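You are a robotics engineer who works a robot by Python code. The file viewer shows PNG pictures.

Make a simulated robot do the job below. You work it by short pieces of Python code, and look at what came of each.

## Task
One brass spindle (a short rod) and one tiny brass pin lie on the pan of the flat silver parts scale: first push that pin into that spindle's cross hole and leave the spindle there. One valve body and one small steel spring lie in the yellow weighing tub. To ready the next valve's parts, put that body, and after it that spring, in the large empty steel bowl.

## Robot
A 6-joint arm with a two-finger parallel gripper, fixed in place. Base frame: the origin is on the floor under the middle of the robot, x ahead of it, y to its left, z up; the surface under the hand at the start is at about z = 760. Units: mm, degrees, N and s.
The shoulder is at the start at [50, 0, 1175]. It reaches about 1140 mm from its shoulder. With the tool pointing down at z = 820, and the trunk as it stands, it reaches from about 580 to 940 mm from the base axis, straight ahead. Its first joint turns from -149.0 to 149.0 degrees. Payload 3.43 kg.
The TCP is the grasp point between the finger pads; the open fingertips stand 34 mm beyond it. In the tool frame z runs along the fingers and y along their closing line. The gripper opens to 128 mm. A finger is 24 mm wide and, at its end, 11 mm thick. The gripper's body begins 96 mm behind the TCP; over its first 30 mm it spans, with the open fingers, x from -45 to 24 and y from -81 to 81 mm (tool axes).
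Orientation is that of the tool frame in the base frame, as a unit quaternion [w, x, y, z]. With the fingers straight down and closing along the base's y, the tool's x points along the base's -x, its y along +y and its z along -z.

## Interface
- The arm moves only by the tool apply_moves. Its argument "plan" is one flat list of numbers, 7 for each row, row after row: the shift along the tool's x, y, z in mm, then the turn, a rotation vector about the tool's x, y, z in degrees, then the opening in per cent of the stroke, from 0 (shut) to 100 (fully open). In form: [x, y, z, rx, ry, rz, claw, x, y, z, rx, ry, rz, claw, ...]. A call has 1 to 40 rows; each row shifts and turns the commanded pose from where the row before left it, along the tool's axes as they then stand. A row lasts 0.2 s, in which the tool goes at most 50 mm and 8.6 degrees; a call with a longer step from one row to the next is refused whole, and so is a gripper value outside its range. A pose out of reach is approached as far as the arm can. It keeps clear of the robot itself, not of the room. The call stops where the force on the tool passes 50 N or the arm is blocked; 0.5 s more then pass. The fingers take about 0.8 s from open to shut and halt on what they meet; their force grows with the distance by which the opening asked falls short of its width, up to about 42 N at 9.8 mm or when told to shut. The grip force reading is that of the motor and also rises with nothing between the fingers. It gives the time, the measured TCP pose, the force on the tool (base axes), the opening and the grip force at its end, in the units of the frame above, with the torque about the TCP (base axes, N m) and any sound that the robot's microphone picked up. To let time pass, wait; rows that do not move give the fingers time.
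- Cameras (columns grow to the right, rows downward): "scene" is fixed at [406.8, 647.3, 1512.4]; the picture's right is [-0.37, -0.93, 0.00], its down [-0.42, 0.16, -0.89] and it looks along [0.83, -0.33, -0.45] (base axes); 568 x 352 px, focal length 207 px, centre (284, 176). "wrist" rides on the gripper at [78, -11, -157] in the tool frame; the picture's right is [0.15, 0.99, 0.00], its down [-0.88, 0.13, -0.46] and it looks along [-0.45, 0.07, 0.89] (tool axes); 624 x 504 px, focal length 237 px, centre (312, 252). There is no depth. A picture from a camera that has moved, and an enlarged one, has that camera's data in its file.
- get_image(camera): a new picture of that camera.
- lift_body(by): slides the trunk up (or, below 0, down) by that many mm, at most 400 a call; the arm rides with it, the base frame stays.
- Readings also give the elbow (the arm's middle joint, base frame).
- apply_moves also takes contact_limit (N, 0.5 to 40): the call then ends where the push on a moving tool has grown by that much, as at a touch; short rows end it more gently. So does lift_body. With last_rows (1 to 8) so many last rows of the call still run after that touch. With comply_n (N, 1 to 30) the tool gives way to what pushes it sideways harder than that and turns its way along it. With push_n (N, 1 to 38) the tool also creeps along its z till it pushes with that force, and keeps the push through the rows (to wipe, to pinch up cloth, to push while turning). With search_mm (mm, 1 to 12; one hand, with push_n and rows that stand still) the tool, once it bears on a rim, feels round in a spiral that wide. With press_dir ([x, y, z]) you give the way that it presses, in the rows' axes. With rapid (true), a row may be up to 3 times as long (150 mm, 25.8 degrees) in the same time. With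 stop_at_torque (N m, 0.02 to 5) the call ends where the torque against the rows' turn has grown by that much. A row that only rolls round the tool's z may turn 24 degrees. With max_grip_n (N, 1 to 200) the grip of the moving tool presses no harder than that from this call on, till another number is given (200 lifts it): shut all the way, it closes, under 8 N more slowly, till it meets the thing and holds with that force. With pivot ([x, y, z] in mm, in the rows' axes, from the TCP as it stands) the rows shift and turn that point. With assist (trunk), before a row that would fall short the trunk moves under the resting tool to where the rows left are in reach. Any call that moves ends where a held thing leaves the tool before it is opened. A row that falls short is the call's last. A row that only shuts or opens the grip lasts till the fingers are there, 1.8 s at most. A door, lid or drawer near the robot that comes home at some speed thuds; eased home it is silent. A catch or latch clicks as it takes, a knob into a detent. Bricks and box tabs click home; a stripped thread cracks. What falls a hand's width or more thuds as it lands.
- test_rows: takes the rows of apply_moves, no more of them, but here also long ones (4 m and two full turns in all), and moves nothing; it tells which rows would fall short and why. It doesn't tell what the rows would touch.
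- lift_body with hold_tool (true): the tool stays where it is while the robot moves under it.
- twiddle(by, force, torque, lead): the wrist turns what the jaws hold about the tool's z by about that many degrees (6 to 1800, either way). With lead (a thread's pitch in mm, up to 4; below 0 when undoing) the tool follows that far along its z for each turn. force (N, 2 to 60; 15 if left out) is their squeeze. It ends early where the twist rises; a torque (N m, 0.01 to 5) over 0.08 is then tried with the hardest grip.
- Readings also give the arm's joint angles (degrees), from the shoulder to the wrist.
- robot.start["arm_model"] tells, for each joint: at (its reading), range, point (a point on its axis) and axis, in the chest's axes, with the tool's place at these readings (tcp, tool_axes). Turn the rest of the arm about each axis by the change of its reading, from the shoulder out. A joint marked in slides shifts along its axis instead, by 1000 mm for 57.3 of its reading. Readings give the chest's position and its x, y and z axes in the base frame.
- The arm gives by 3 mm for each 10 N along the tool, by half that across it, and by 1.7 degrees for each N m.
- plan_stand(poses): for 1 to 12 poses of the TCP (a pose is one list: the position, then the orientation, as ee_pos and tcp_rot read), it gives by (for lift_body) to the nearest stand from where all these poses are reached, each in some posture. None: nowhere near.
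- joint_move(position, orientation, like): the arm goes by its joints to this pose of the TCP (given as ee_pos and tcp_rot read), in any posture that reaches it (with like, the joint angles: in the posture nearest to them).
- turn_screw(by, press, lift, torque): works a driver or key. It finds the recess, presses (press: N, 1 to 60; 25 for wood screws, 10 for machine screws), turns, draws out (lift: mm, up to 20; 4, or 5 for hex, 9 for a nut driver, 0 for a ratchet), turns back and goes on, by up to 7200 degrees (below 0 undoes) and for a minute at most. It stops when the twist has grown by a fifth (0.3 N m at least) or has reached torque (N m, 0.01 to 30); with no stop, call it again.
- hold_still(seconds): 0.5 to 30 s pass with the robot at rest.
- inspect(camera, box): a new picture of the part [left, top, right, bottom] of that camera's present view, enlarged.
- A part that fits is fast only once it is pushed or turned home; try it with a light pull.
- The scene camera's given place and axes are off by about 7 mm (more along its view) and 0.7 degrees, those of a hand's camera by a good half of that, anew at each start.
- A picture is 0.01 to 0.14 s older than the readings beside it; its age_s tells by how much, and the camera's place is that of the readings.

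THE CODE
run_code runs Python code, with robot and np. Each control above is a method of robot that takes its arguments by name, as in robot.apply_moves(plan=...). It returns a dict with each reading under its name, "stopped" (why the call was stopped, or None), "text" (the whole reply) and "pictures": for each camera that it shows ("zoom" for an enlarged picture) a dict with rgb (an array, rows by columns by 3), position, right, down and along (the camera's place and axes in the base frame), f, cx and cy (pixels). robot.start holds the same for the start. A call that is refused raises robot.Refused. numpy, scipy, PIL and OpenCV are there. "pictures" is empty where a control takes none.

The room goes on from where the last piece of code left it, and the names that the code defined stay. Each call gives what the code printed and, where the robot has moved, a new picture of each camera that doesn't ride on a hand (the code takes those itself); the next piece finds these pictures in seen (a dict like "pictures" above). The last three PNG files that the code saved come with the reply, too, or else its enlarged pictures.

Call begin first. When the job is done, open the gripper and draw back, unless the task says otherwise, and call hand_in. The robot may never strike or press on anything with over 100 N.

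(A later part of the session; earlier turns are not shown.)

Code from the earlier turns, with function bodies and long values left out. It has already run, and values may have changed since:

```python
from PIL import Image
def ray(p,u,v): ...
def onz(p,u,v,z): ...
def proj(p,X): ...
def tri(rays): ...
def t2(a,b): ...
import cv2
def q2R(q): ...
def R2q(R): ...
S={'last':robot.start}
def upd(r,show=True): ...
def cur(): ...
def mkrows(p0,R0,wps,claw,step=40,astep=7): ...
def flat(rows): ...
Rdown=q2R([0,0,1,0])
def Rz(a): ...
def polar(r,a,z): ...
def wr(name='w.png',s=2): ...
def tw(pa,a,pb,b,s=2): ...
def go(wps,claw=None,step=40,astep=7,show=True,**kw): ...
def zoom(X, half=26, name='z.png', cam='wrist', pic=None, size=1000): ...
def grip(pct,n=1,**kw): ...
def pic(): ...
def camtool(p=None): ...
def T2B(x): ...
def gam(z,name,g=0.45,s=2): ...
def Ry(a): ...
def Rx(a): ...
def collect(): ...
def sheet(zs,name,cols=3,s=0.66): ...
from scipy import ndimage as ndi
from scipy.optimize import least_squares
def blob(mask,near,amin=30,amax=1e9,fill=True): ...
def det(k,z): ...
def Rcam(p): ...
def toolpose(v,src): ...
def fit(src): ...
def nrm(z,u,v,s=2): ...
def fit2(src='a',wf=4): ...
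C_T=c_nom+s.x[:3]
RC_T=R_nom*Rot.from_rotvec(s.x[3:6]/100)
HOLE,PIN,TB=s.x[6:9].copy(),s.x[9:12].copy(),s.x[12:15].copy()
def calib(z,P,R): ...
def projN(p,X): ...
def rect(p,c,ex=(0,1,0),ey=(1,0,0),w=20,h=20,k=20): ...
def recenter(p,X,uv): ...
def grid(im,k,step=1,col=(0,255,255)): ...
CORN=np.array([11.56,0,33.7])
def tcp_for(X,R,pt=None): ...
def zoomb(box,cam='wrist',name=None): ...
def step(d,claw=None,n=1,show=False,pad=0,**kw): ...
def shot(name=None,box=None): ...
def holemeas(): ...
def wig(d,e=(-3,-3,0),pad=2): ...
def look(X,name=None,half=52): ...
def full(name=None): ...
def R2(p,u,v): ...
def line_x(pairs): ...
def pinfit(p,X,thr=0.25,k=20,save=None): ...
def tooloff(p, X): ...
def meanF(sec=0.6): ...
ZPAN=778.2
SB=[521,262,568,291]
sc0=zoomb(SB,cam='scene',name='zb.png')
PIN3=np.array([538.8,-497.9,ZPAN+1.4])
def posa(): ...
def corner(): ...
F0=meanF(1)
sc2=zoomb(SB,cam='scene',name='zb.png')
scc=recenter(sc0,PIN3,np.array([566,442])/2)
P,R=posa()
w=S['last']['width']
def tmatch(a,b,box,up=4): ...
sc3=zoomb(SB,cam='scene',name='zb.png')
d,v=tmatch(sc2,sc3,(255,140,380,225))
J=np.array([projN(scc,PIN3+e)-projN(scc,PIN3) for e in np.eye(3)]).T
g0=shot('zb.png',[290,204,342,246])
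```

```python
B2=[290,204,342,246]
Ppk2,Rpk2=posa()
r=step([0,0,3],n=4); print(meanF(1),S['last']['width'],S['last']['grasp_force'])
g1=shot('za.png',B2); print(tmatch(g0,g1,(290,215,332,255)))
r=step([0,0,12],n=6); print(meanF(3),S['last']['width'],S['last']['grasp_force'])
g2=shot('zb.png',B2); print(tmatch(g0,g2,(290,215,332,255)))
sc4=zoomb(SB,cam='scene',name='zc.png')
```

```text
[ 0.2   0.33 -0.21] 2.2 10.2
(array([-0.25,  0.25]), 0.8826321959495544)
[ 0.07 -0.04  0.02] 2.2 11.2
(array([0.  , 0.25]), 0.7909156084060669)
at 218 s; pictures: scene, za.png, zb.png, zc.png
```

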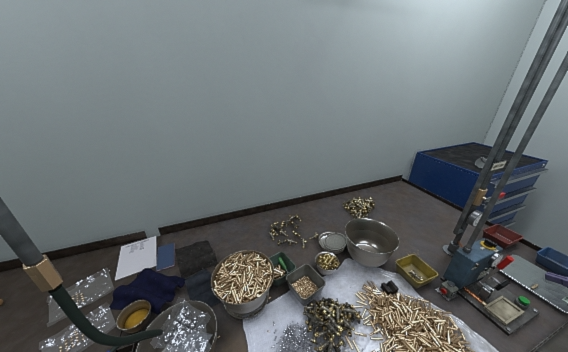

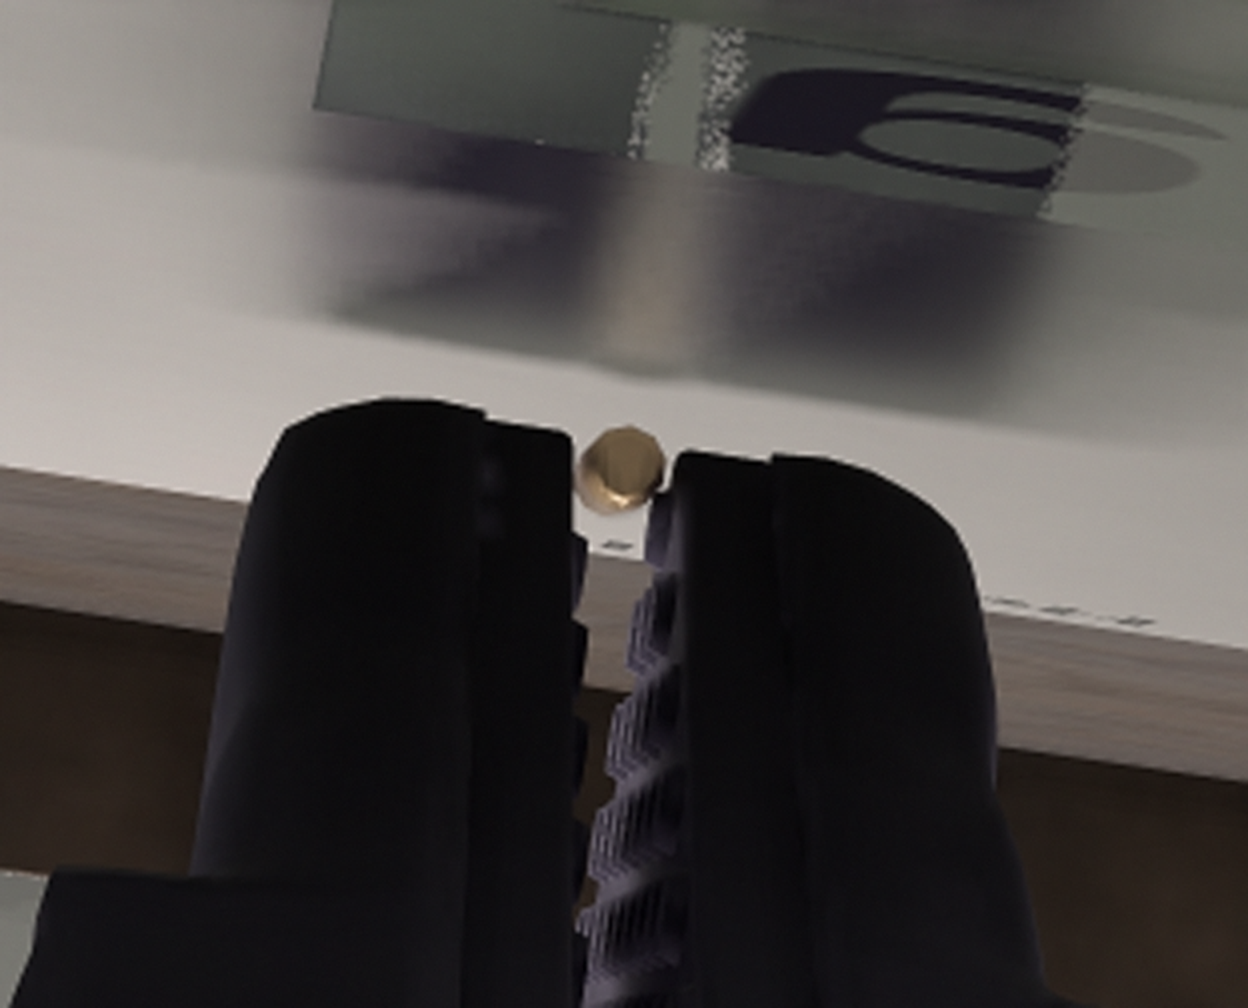

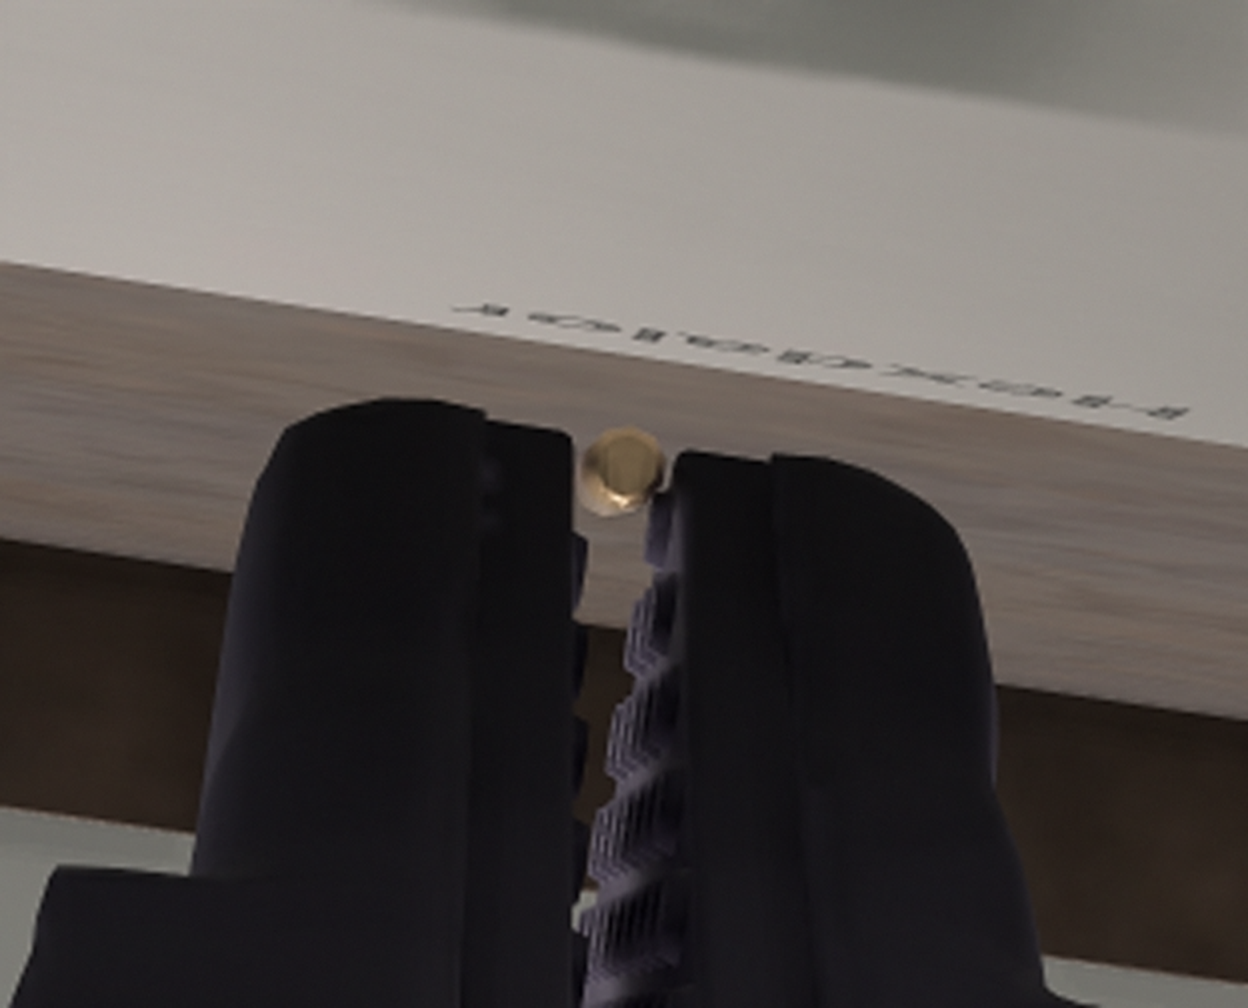

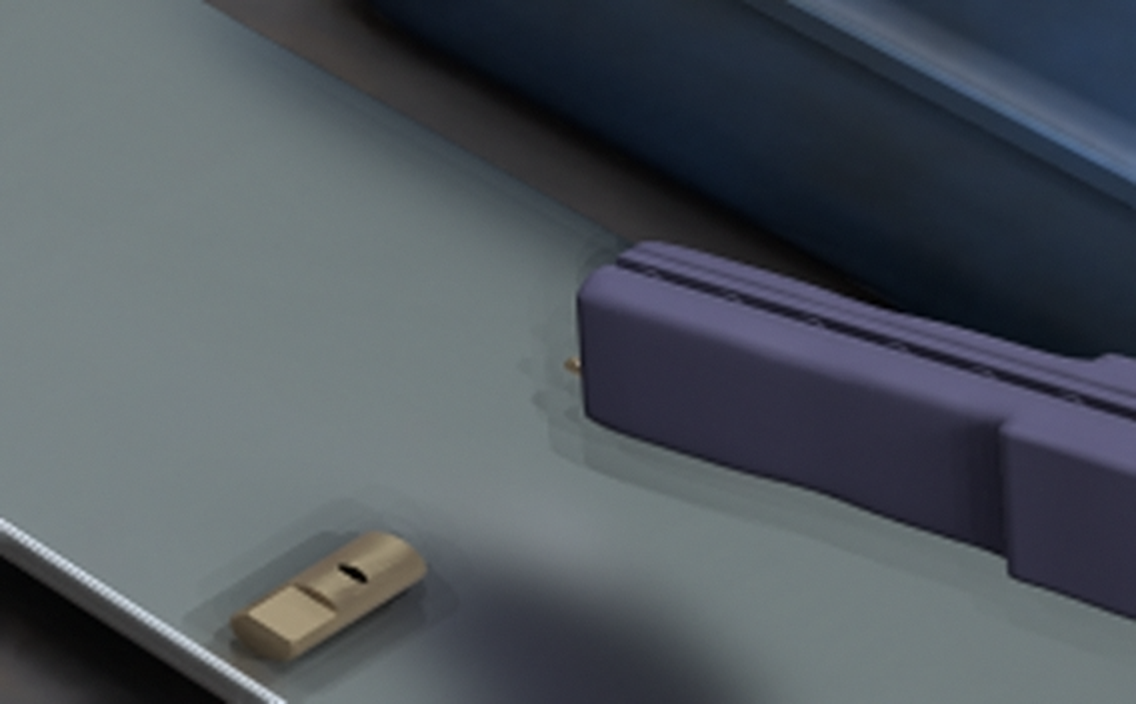

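```python
dT=Rpk2.inv().apply([1,0,0]); dT[1]=0; dT/=np.linalg.norm(dT); print(dT,np.degrees(np.arctan2(-dT[0],dT[2])))
def rayT(z,u,v): 
    d=RC_T.apply([(u-z['cx'])/z['f'],(v-z['cy'])/z['f'],1]); return d/np.linalg.norm(d)
d=rayT(g0,626/2,464/2); t=((CORN-C_T)@dT-2.85)/(d@dT); REAR=C_T+t*d; TIP=REAR+9.3*dT
print(REAR,TIP)
beta=np.degrees(np.arctan2(-dT[0],dT[2])); Rins=Ry(beta)*Rdown; print(Rins.apply(dT))
X=np.array([543,-490,ZPAN+27])
wps=[(tcp_for(X,Ry(a)*Rdown,TIP),Ry(a)*Rdown) for a in np.linspace(-62,beta,20)]
r=go(wps,step=12,astep=5)
print(meanF(1),S['last']['width'],S['last']['grasp_force'])
g3=shot('za.png',B2); print(tmatch(g0,g3,(290,215,332,255)))
sc5=zoomb(SB,cam='scene',name='zc.png')
print(projN(g3,posa()[0]+posa()[1].apply(TIP))*2)
```

```text
[-0.40812243  0.          0.91292721] 24.086942995380916
[ 1.18519876e+01 -1.73023337e-02  3.07087064e+01] [ 8.05644908e+00 -1.73023337e-02  3.91989294e+01]
[ 5.7236178e-18  0.0000000e+00 -1.0000000e+00]
t 222.3 pos [567.2, -490.5, 836.1] q [-0.208, 0.001, 0.978, -0.002] F [-0.2, 0.5, -0.7] M [0.01, -0.03, 0.02] w 2.2 g 10.8 J [38.4, 78.0, 0.0, 16.4, -14.9, -96.9, -37.6] stop None
[-0.19  0.09  0.25] 2.2 10.6
(array([ 13.  , -23.75]), 0.49201253056526184)
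[607.899098   480.88707758]
at 223 s; pictures: scene, za.png, zc.png
```

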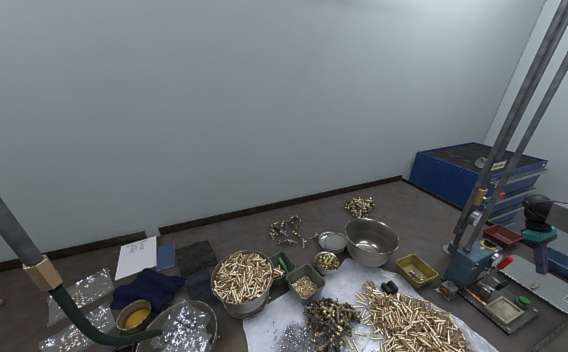

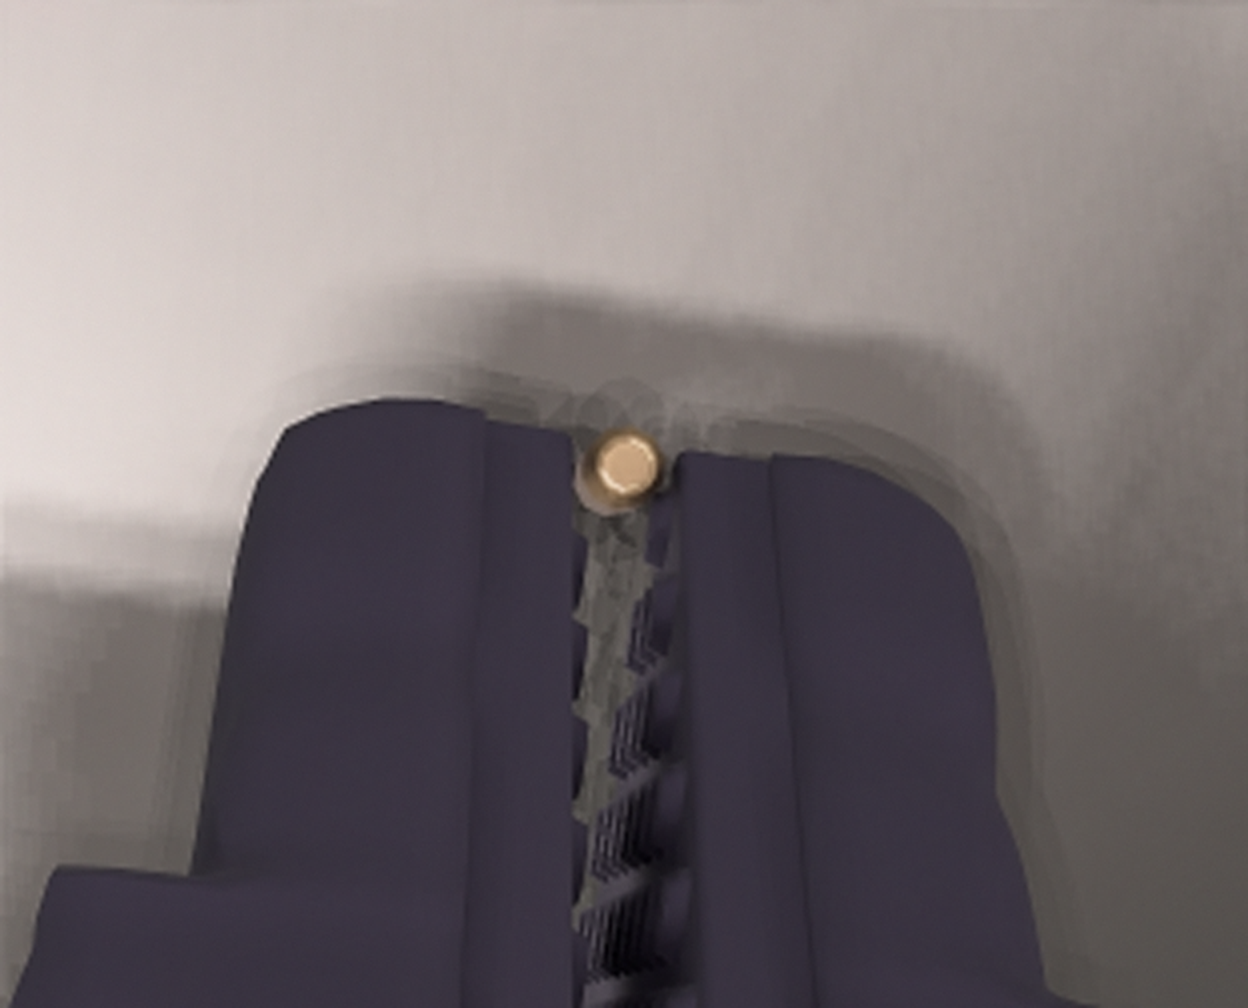

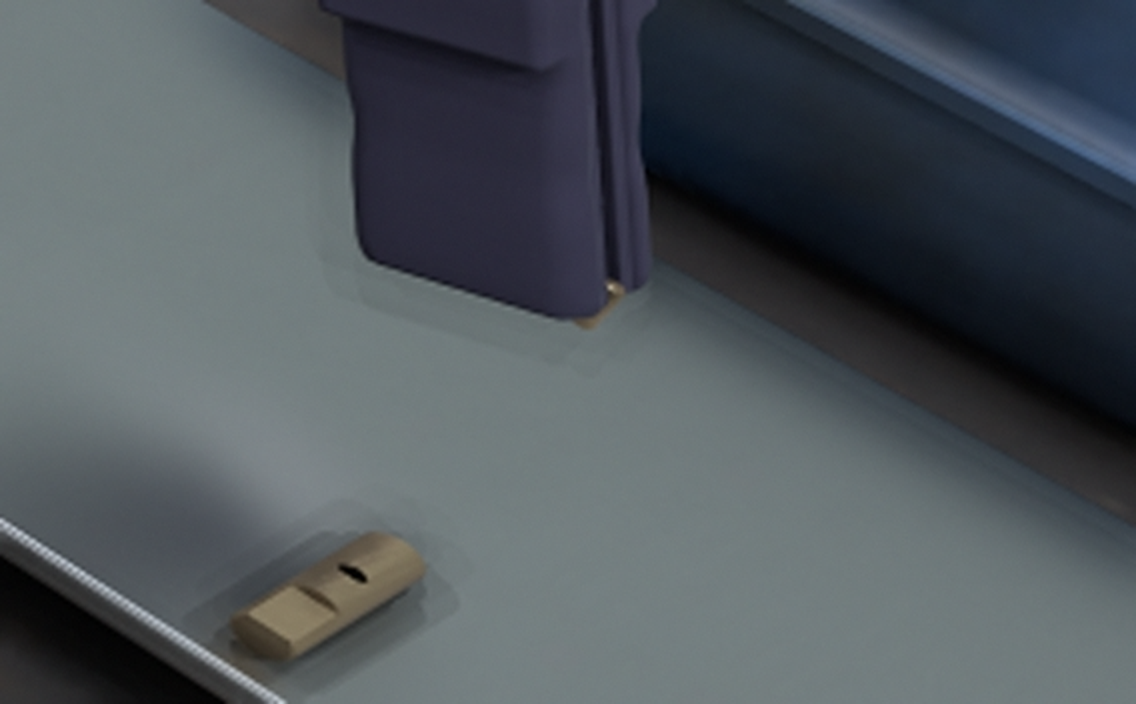

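```python
d=rayT(g3,627/2,465/2); t=((CORN-C_T)@dT-2.85)/(d@dT); REAR=C_T+t*d; TIP=REAR+9.3*dT
ZTOP=ZPAN+7.2; HOLE=np.array([538.3,-425.4,ZTOP-0.15])
r=go([(tcp_for(HOLE+[6,0,18],Rins,TIP),Rins),(tcp_for(HOLE+[6,0,4],Rins,TIP),Rins)],step=5)
meanF(1)
B3=[282,194,352,251]
ref=shot('za.png',B3)
P,R=posa(); print(P+R.apply(TIP),R.apply(dT))
g=ref['rgb'].astype(float).mean(2)
b=blob(ndi.binary_opening(g<35,iterations=3),projN(ref,HOLE),300,1200); print(b[1]*2,b[2],onz(ref,*b[1],HOLE[2]))
sc5=zoomb(SB,cam='scene',name='zc.png')
```

```text
t 227.0 pos [566.7, -426.2, 822.1] q [-0.209, -0.001, 0.978, 0.002] F [-0.5, -0.4, 0.0] M [0.03, 0.03, 0.01] w 2.2 g 10.2 J [34.7, 76.4, 0.0, 14.5, -13.3, -96.7, -33.9] stop None
[ 544.29935828 -425.93438146  790.51854972] [-0.00117793  0.00555809 -0.99998386]
[1218.97189696   71.78220141] 427 [ 515.31222265 -396.57205375  785.25      ]
at 228 s; pictures: scene, za.png, zc.png
```

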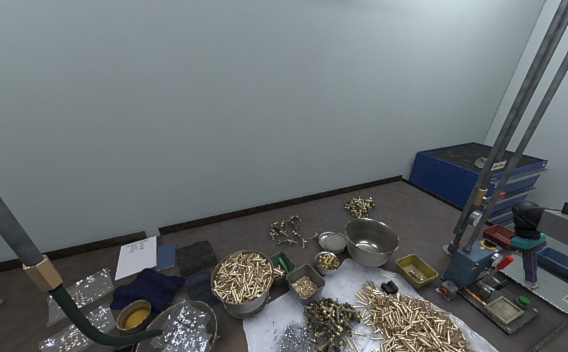

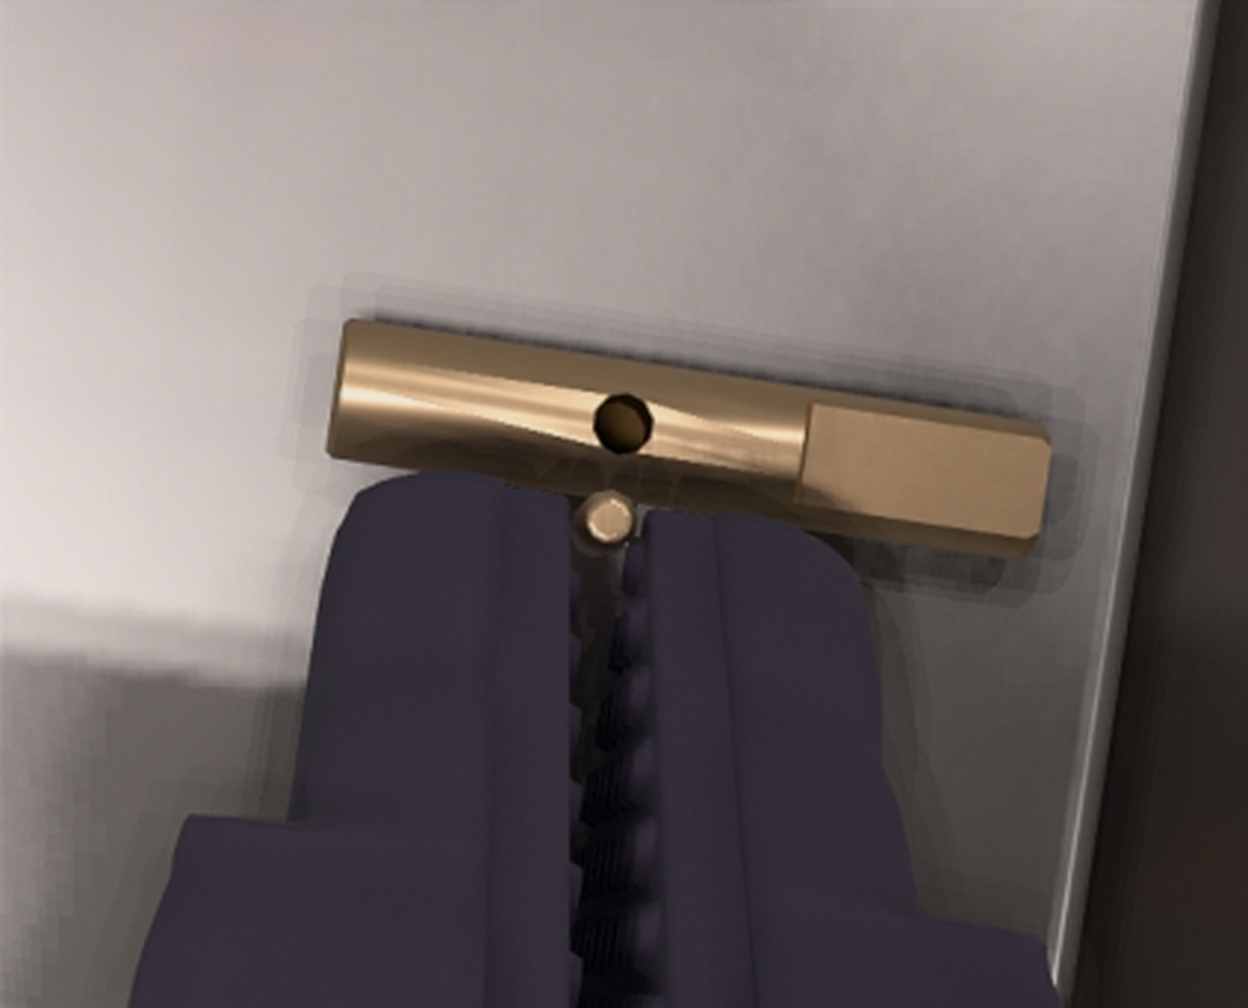

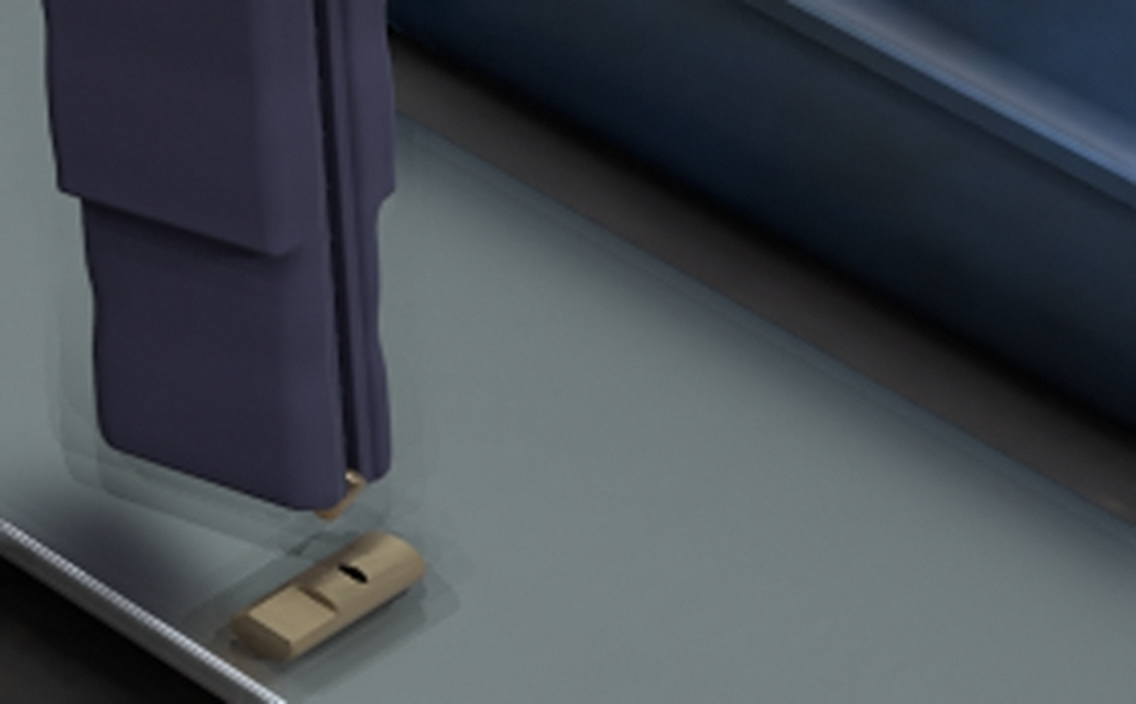

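```python
Pref,Rref=posa()
g=ref['rgb'].astype(float)
# hole centre by circle fit on its dark outline
sub=g[190:235,290:335,0]; m=ndi.binary_fill_holes(ndi.binary_closing(sub<75,iterations=1)); m=ndi.binary_opening(m,iterations=6)
b=blob(m,np.array([21.5,21.5]),300); huv=b[1]+[290,190]; print(huv*2,b[2])
tipref=Pref+Rref.apply(TIP)
Href=onz(ref,*huv,tipref[2]-5.0); rel0=tipref-Href; print('rel0',rel0.round(2))
scref=sc5
def jac(p,X): return np.array([projN(p,X+e*.5)-projN(p,X-e*.5) for e in np.eye(3)]).T
XA=Href+[0,22,-2]; XB=Href+[-2.5,-15,-2.5]
JA,JB,JS=-jac(ref,XA),-jac(ref,XB),jac(scc,HOLE+[8,8,15])
def tm(a,b,box,guess,m=14,up=4):
    x0,y0,x1,y1=box; gx,gy=np.round(guess).astype(int)
    f=lambda im: cv2.resize(im,None,fx=up,fy=up,interpolation=cv2.INTER_CUBIC).astype(np.float32)
    def feat(im):
        im=cv2.GaussianBlur(im.astype(np.float32),(0,0),0.8); s=im.sum(2,keepdims=True)+20
        return np.dstack([(im[...,0]-im[...,2])/s[...,0]*6,np.log(s[...,0])*0.5,np.zeros(im.shape[:2])]).astype(np.float32)
    A=f(feat(a['rgb'])[y0:y1,x0:x1]); X0,Y0=max(0,x0+gx-m),max(0,y0+gy-m)
    B=f(feat(b['rgb'])[Y0:y1+gy+m,X0:x1+gx+m])
    res=cv2.matchTemplate(B,A,cv2.TM_CCOEFF_NORMED); _,v,_,l=cv2.minMaxLoc(res)
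    return np.array([l[0]/up+X0-x0,l[1]/up+Y0-y0]),v
def meas(name=None,show=True):
    p=shot(name,B3); sc=zoomb(SB,cam='scene')
    P,R=posa(); t0=P+R.apply(TIP)-tipref
    dA,vA=tm(ref,p,(478,200,535,284),JA@t0,22)
    t1=np.r_[np.linalg.solve(JA[:,:2],dA-JA[:,2]*t0[2]),t0[2]]
    dB,vB=tm(ref,p,(160,152,200,182),JB@t1,8)
    dS,vS=tm(scref,sc,(40,80,150,235),JS@t1,10)
    A=np.vstack([JA,JB*.5,JS]); y=np.r_[dA,dB*.5,dS]
    t=np.linalg.lstsq(A,y,rcond=None)[0]; rel=rel0+t
    if show: print('rel',rel.round(2),'read',(rel0+t0).round(1),'res',(A@t-y).round(1),'q',np.round([vA,vB,vS],2),'w',S['last']['width'])
    S['p']=p;S['sc']=sc
    return rel
rel=meas()
step(np.array([0,0,3.0])-rel,n=5,pad=2); rel=meas()
step(np.array([0,0,1.8])-rel,n=2,pad=2); rel=meas('za.png')
zoomb(SB,cam='scene',name='zc.png');
```

```text
[621.4968789  430.05617978] 801
rel0 [ 5.81 -0.93  5.  ]
rel [ 5.81 -0.93  5.  ] read [ 5.8 -0.9  5. ] res [0. 0. 0. 0. 0. 0.] q [1.   1.   0.99] w 2.2
rel [ 0.36 -0.04  3.04] read [-0.6 -0.8  3.5] res [-0.1 -0.5  0.1 -0.1  0.8  0.5] q [0.98 1.   0.98] w 2.2
rel [ 0.34 -0.07  1.88] read [0.4 0.1 2.3] res [-0.1 -0.4  0.1 -0.1  0.7  0.4] q [0.98 1.   0.96] w 2.2
at 230 s; pictures: scene, za.png, zc.png
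```

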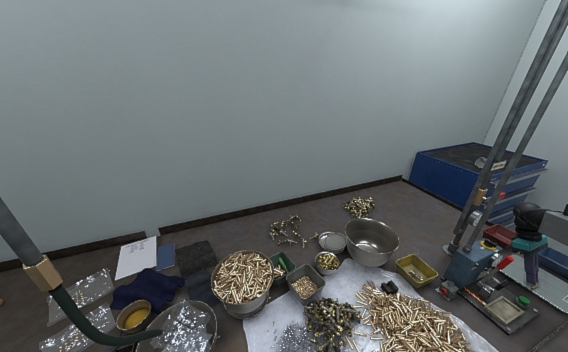

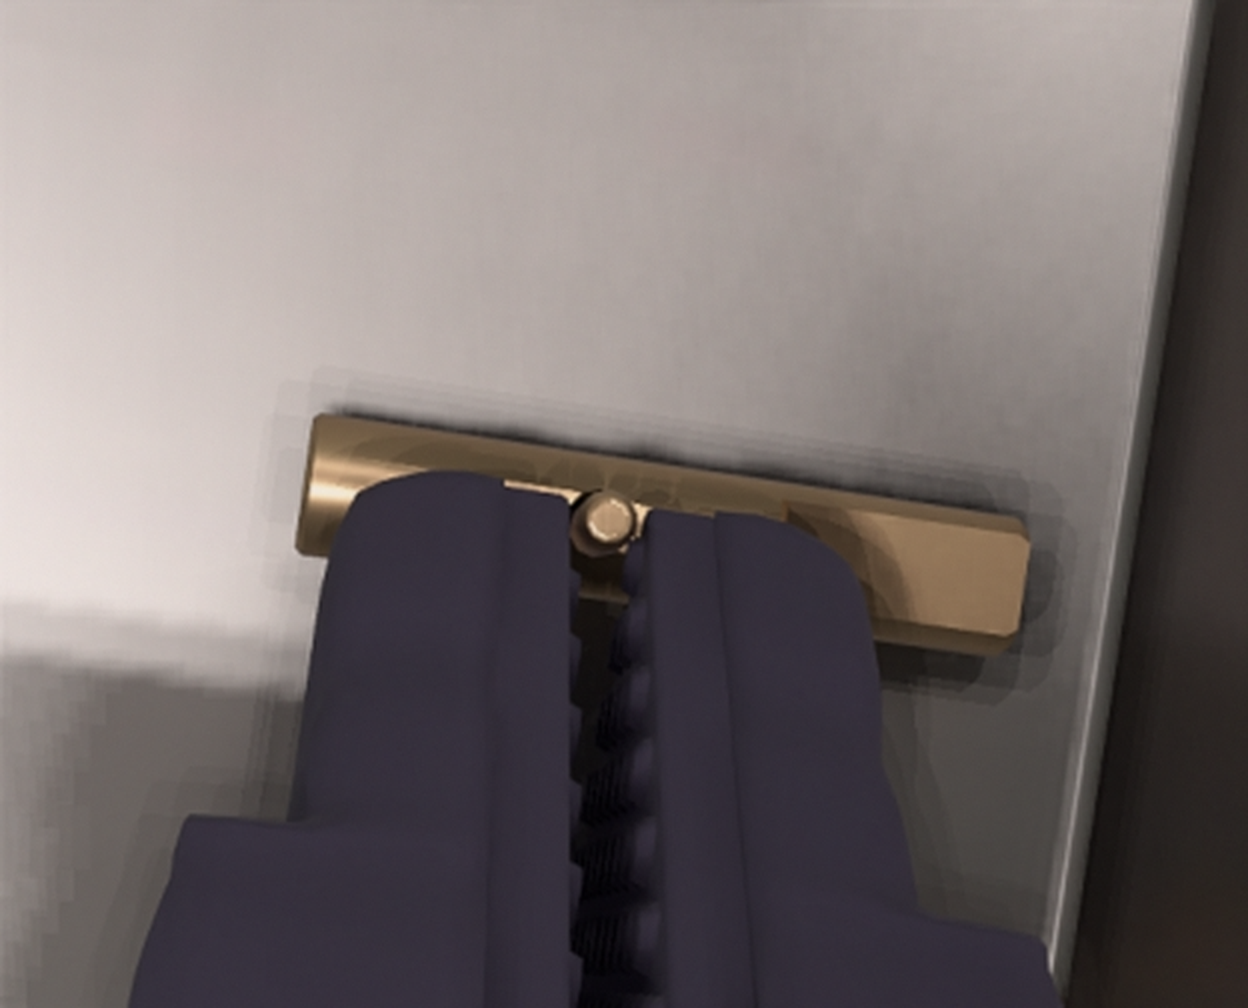

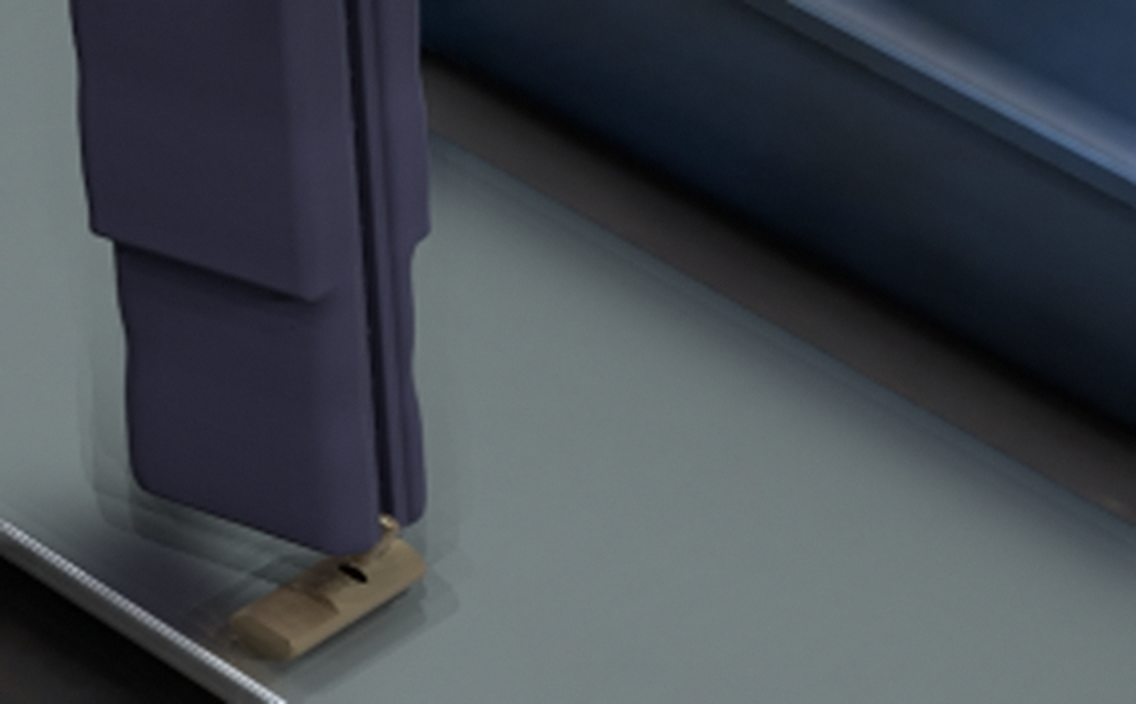

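```python
def crop(p,c,h=36,k=8,circ=[]):
    x0,y0=int(c[0]-h),int(c[1]-h)
    im=(255*(p['rgb'][y0:y0+2*h,x0:x0+2*h]/255.)**0.55).astype(np.uint8)
    im=np.ascontiguousarray(cv2.resize(im,None,fx=k,fy=k,interpolation=cv2.INTER_CUBIC))
    for (u,v),rad,col in circ:
        for a in np.arange(0,360,10):
            cv2.circle(im,(int((u-x0+rad*np.cos(np.radians(a)))*k),int((v-y0+rad*np.sin(np.radians(a)))*k)),1,col,-1)
    return im
c=np.array([311.5,211.5]); L=np.log(ref['rgb'].astype(float).mean(2)+15)
for it in range(2):
    pts=[]
    for a in np.radians(np.arange(0,360,6)):
        rr=np.arange(12,18.5,.1); v=ndi.map_coordinates(L,[c[1]-.5+rr*np.sin(a),c[0]-.5+rr*np.cos(a)],order=1)
        gr=np.gradient(ndi.gaussian_filter1d(v,4)); r_=rr[gr.argmax()]; pts.append(c+r_*np.array([np.cos(a),np.sin(a)]))
    pts=np.array(pts); s_=least_squares(lambda x:np.linalg.norm(pts-x[:2],axis=1)-x[2],[*c,15],loss='soft_l1',f_scale=.3); c=s_.x[:2]
print(c*2,s_.x[2]); huv=c
old=rel0.copy(); Href=onz(ref,*huv,tipref[2]-5.0); rel0=tipref-Href; rel=meas()
def overlay(name='za.png'):
    p=S['p']; k=ref['f']/np.dot(tipref-ref['position'],ref['along'])
    tipuv=projN(ref,tipref); rearuv=projN(ref,Pref+Rref.apply(REAR)); holeuv=projN(ref,tipref-rel)
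    a=crop(ref,(305,236),h=44,k=7,circ=[(huv,s_.x[2],(0,255,0)),(tipuv,1.22*k,(0,255,255)),(rearuv,1.42*k*1.04,(255,0,0))])
    b=crop(p,tipuv,h=44,k=7,circ=[(holeuv,s_.x[2],(0,255,0)),(tipuv,1.22*k,(0,255,255))])
    Image.fromarray(np.hstack([a,b])).save(name)
overlay()
```

```text
[623.23582939 424.20828895] 14.392428856001514
rel [ 0.66 -0.12  1.88] read [0.7 0.  2.3] res [-0.1 -0.4  0.1 -0.1  0.7  0.4] q [0.98 1.   0.96] w 2.2
at 230 s; pictures: za.png
```

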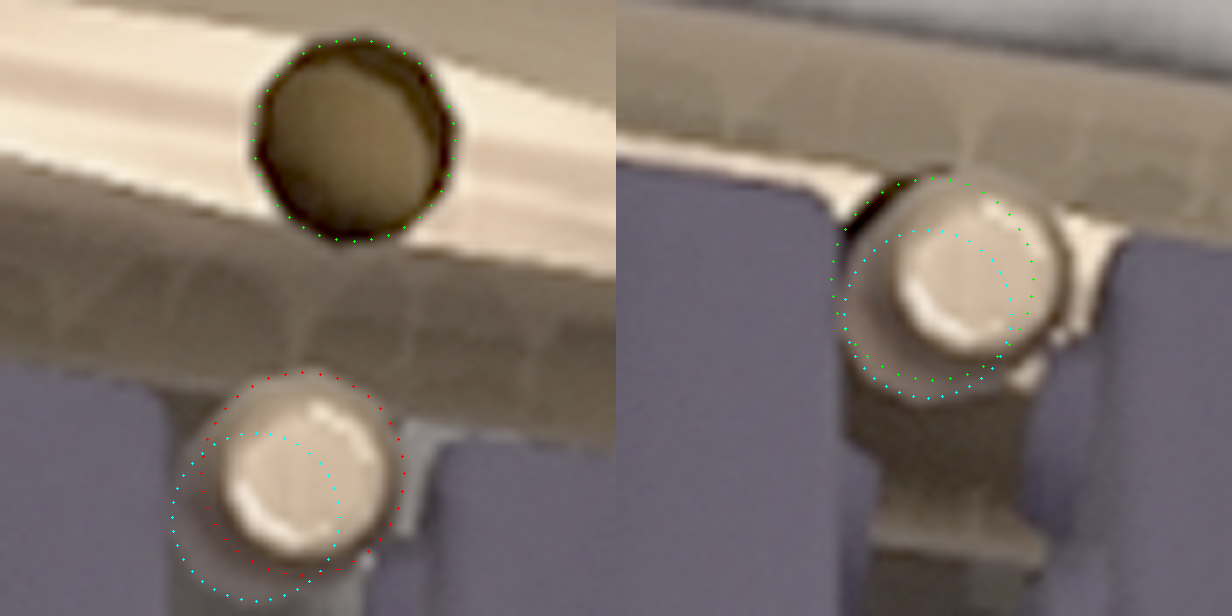

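```python
rel0=rel0+[0.1,0,0]
cum=np.zeros(3); offs=[]
def trial(d,up=2.5):
    global cum
    P,R=cur(); c=S['claw']; d=np.array(d,float); cum+=d
    a=list(R.inv().apply([d[0],d[1],up]))+[0,0,0,c]; b=list(R.inv().apply([0,0,(d[2]-up)/3]))+[0,0,0,c]; z=[0,0,0,0,0,0,c]
    upd(robot.apply_moves(plan=flat([a,z,b,b,b,z,z,z])),False)
    rel=meas(); offs.append(rel-cum); return rel
tgt=np.array([0,0,1.4])
rel=trial([-0.5,0.1,-0.2])
for i in range(14):
    if np.abs(rel[:2]).max()<0.16: break
    want=tgt-np.mean(offs[-4:],0); rel=trial(want-cum)
print(cum,np.round(offs,2)); overlay()
```

```text
rel [-0.37  0.29  2.16] read [0.1 1.  2.1] res [-0.1 -0.5  0.2 -0.2  0.8  0.6] q [0.98 0.99 0.96] w 2.2
rel [ 0.06 -0.67  0.93] read [-0.4 -0.7  0.6] res [-0.1 -0.4  0.2 -0.1  0.8  0.5] q [0.98 0.99 0.94] w 2.2
rel [-0.11 -0.63  1.61] read [ 0.3 -0.7  1.9] res [-0.1 -0.5  0.1 -0.1  0.8  0.5] q [0.98 0.99 0.95] w 2.2
rel [0.02 0.15 1.04] read [-0.2 -0.7  1.4] res [-0.1 -0.4  0.2 -0.2  0.7  0.5] q [0.98 0.99 0.94] w 2.2
[-0.1257625   0.35461552 -0.79772288] [[ 0.13  0.19  2.36]
 [ 0.19 -0.48  1.89]
 [ 0.05 -0.78  2.34]
 [ 0.14 -0.21  1.84]]
at 237 s; pictures: scene, za.png
```

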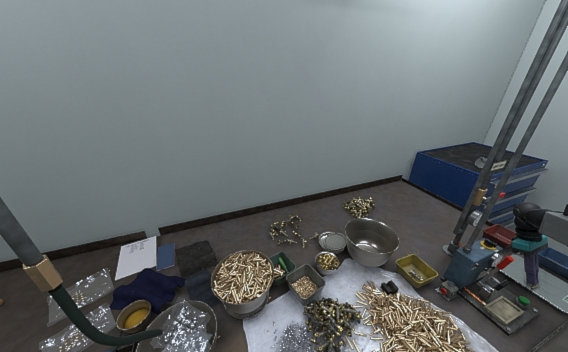

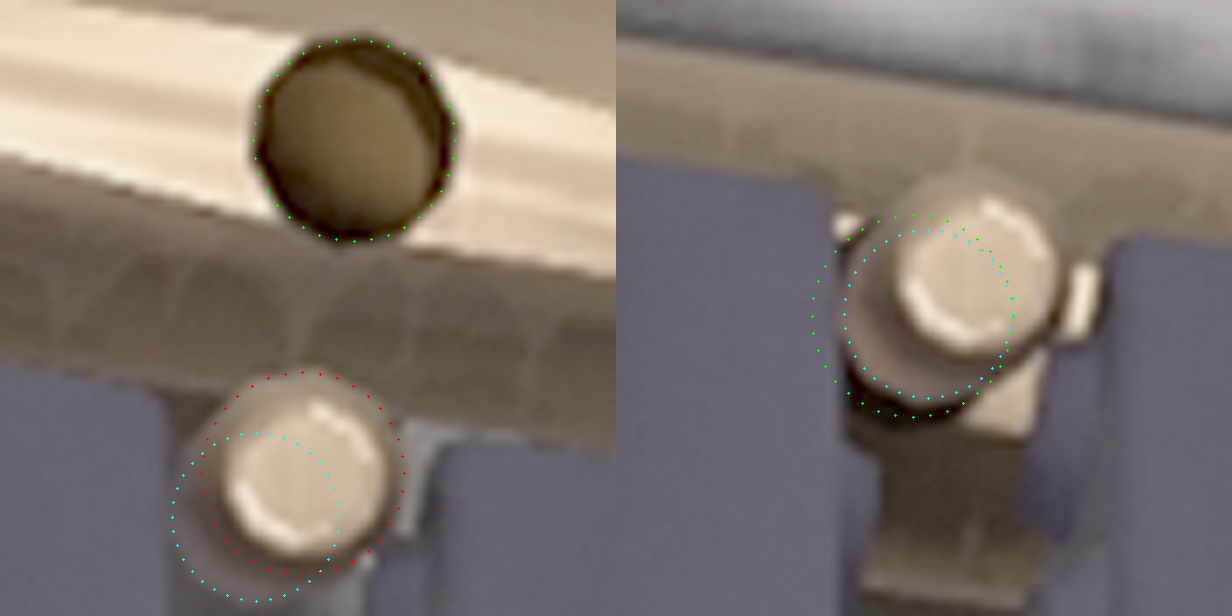

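```python
F0=meanF(1)
for i in range(4):
    step([0,0,-1.0]); F=meanF(); print('F',(F-F0).round(2),S['last']['text'].count('sound')); rel=meas()
    if np.linalg.norm(F-F0)>1.0 or np.abs(rel[:2]).max()>0.5 or rel[2]<-2.2: break
overlay(); zoomb(SB,cam='scene',name='zc.png'); shot('zb.png',B3);
```

```text
F [-0.27 -0.4   0.42] 0
rel [-0.1   0.14 -0.05] read [-0.2 -0.7 -0.3] res [-0.1 -0.5  0.2 -0.2  0.9  0.6] q [0.98 0.99 0.9 ] w 2.2
F [0.06 0.16 0.31] 0
rel [-0.17  0.11 -1.06] read [-0.6  0.3 -0.6] res [-0.2 -0.8  0.4 -0.1  1.3  0.9] q [0.98 0.99 0.86] w 2.2
F [-0.05 -0.12  0.11] 0
rel [-0.23  0.13 -2.  ] read [-1.  -0.6 -1.4] res [-0.2 -0.9  0.3 -0.4  1.7  1.1] q [0.98 0.99 0.81] w 2.2
F [-0.04  0.16  1.81] 0
rel [-0.18 -0.02 -2.58] read [-1.1 -0.6 -2. ] res [-0.3 -0.8  0.5 -0.3  1.5  1. ] q [0.97 0.99 0.78] w 2.2
at 243 s; pictures: scene, za.png, zc.png, zb.png
```

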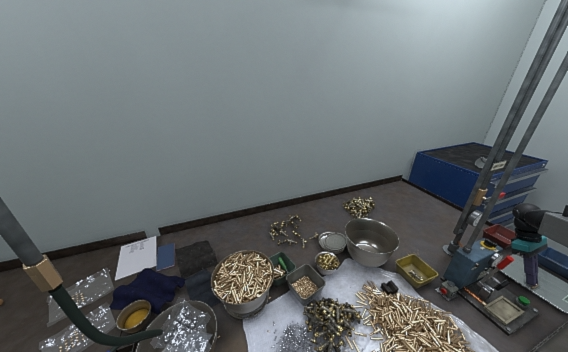

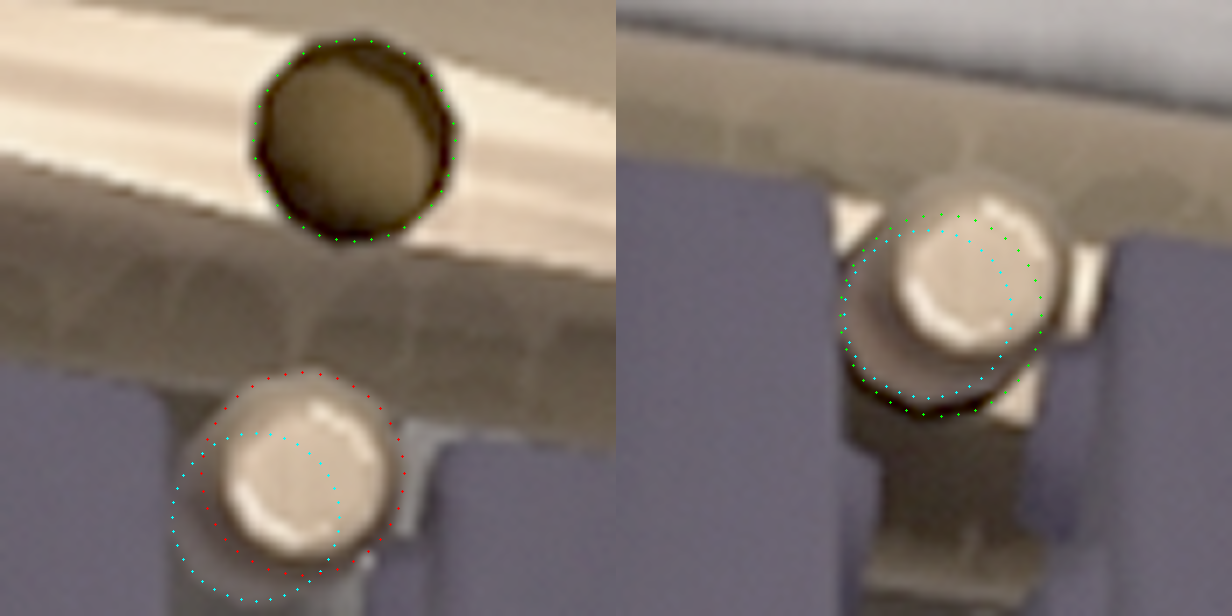

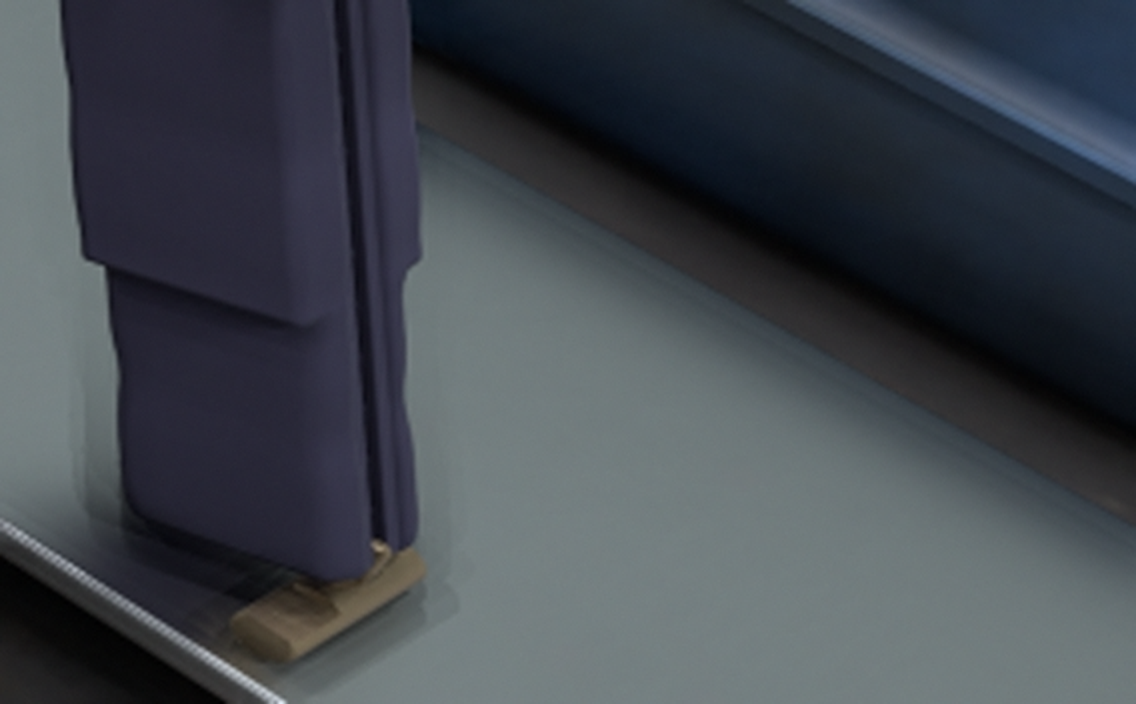

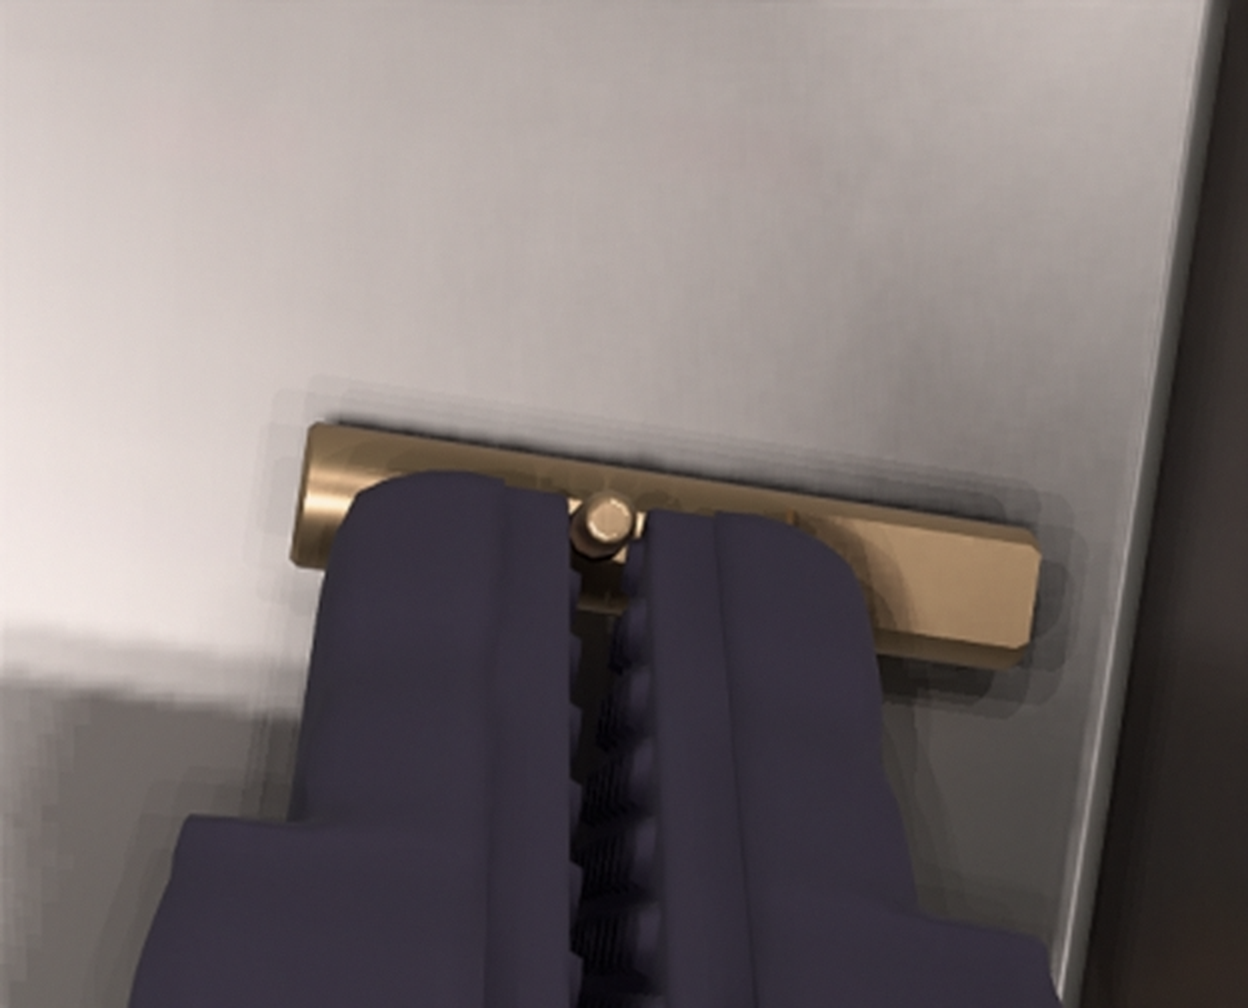

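```python
def avgFM(n=16):
    Fs=[];Ms=[]
    for i in range(n):
        r=upd(robot.hold_still(seconds=.5),False); Fs.append(r['mean force']); Ms.append(r['moment'])
    return np.mean(Fs,0),np.mean(Ms,0)
def lever(F,M):
    P,R=cur(); out={}
    for n,x in (('pin',TIP),('corner',np.array([-11.9,0,34]))): out[n]=(np.cross(R.apply(x),F)/1000).round(3)
    print('F',F.round(2),'M',M.round(3),out)
lever(*avgFM(24))
step([0,0,-1.0]); lever(*avgFM(12)); rel=meas(); print(S['last']['text'])
overlay(); zoomb(SB,cam='scene',name='zc.png'); wr();
```

```text
F [-0.09 -0.27  1.73] M [-0.008  0.038  0.006] {'pin': array([-0.008,  0.043,  0.006]), 'corner': array([-0.009,  0.008,  0.001])}
F [ 0.08 -0.19  2.58] M [ 0.002  0.072 -0.008] {'pin': array([-0.006,  0.058,  0.004]), 'corner': array([-0.006,  0.005,  0.001])}
rel [-0.3  -0.03 -2.77] read [-0.6  0.2 -2.5] res [-0.2 -0.8  0.5 -0.3  1.4  1. ] q [0.96 0.99 0.77] w 2.2
time: 261.5
ee_pos: [560.8, -424.6, 815.3]
tcp_rot: [-0.211, -0.001, 0.978, 0.003]
wrist_force: [0.1, 0.3, 2.5]
mean force: [0.12, 0.05, 2.5]
moment: [0.0, 0.05, -0.01]
width: 2.2
grasp_force: 10.4
joint angles: [34.9, 75.7, 0.0, 14.3, -13.4, -96.1, -34.0]
elbow: [582.3, -372.6, 1064.5]
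trunk travel left (down, up): [-705.0, 5.0]
chest position: [-0.4, 0.5, 1230.0]
chest axes: [[1.0, 0.0, 0.0002], [0.0, 1.0, -0.0001], [-0.0002, 0.0001, 1.0]]
at 262 s; pictures: scene, za.png, zc.png, w.png
```

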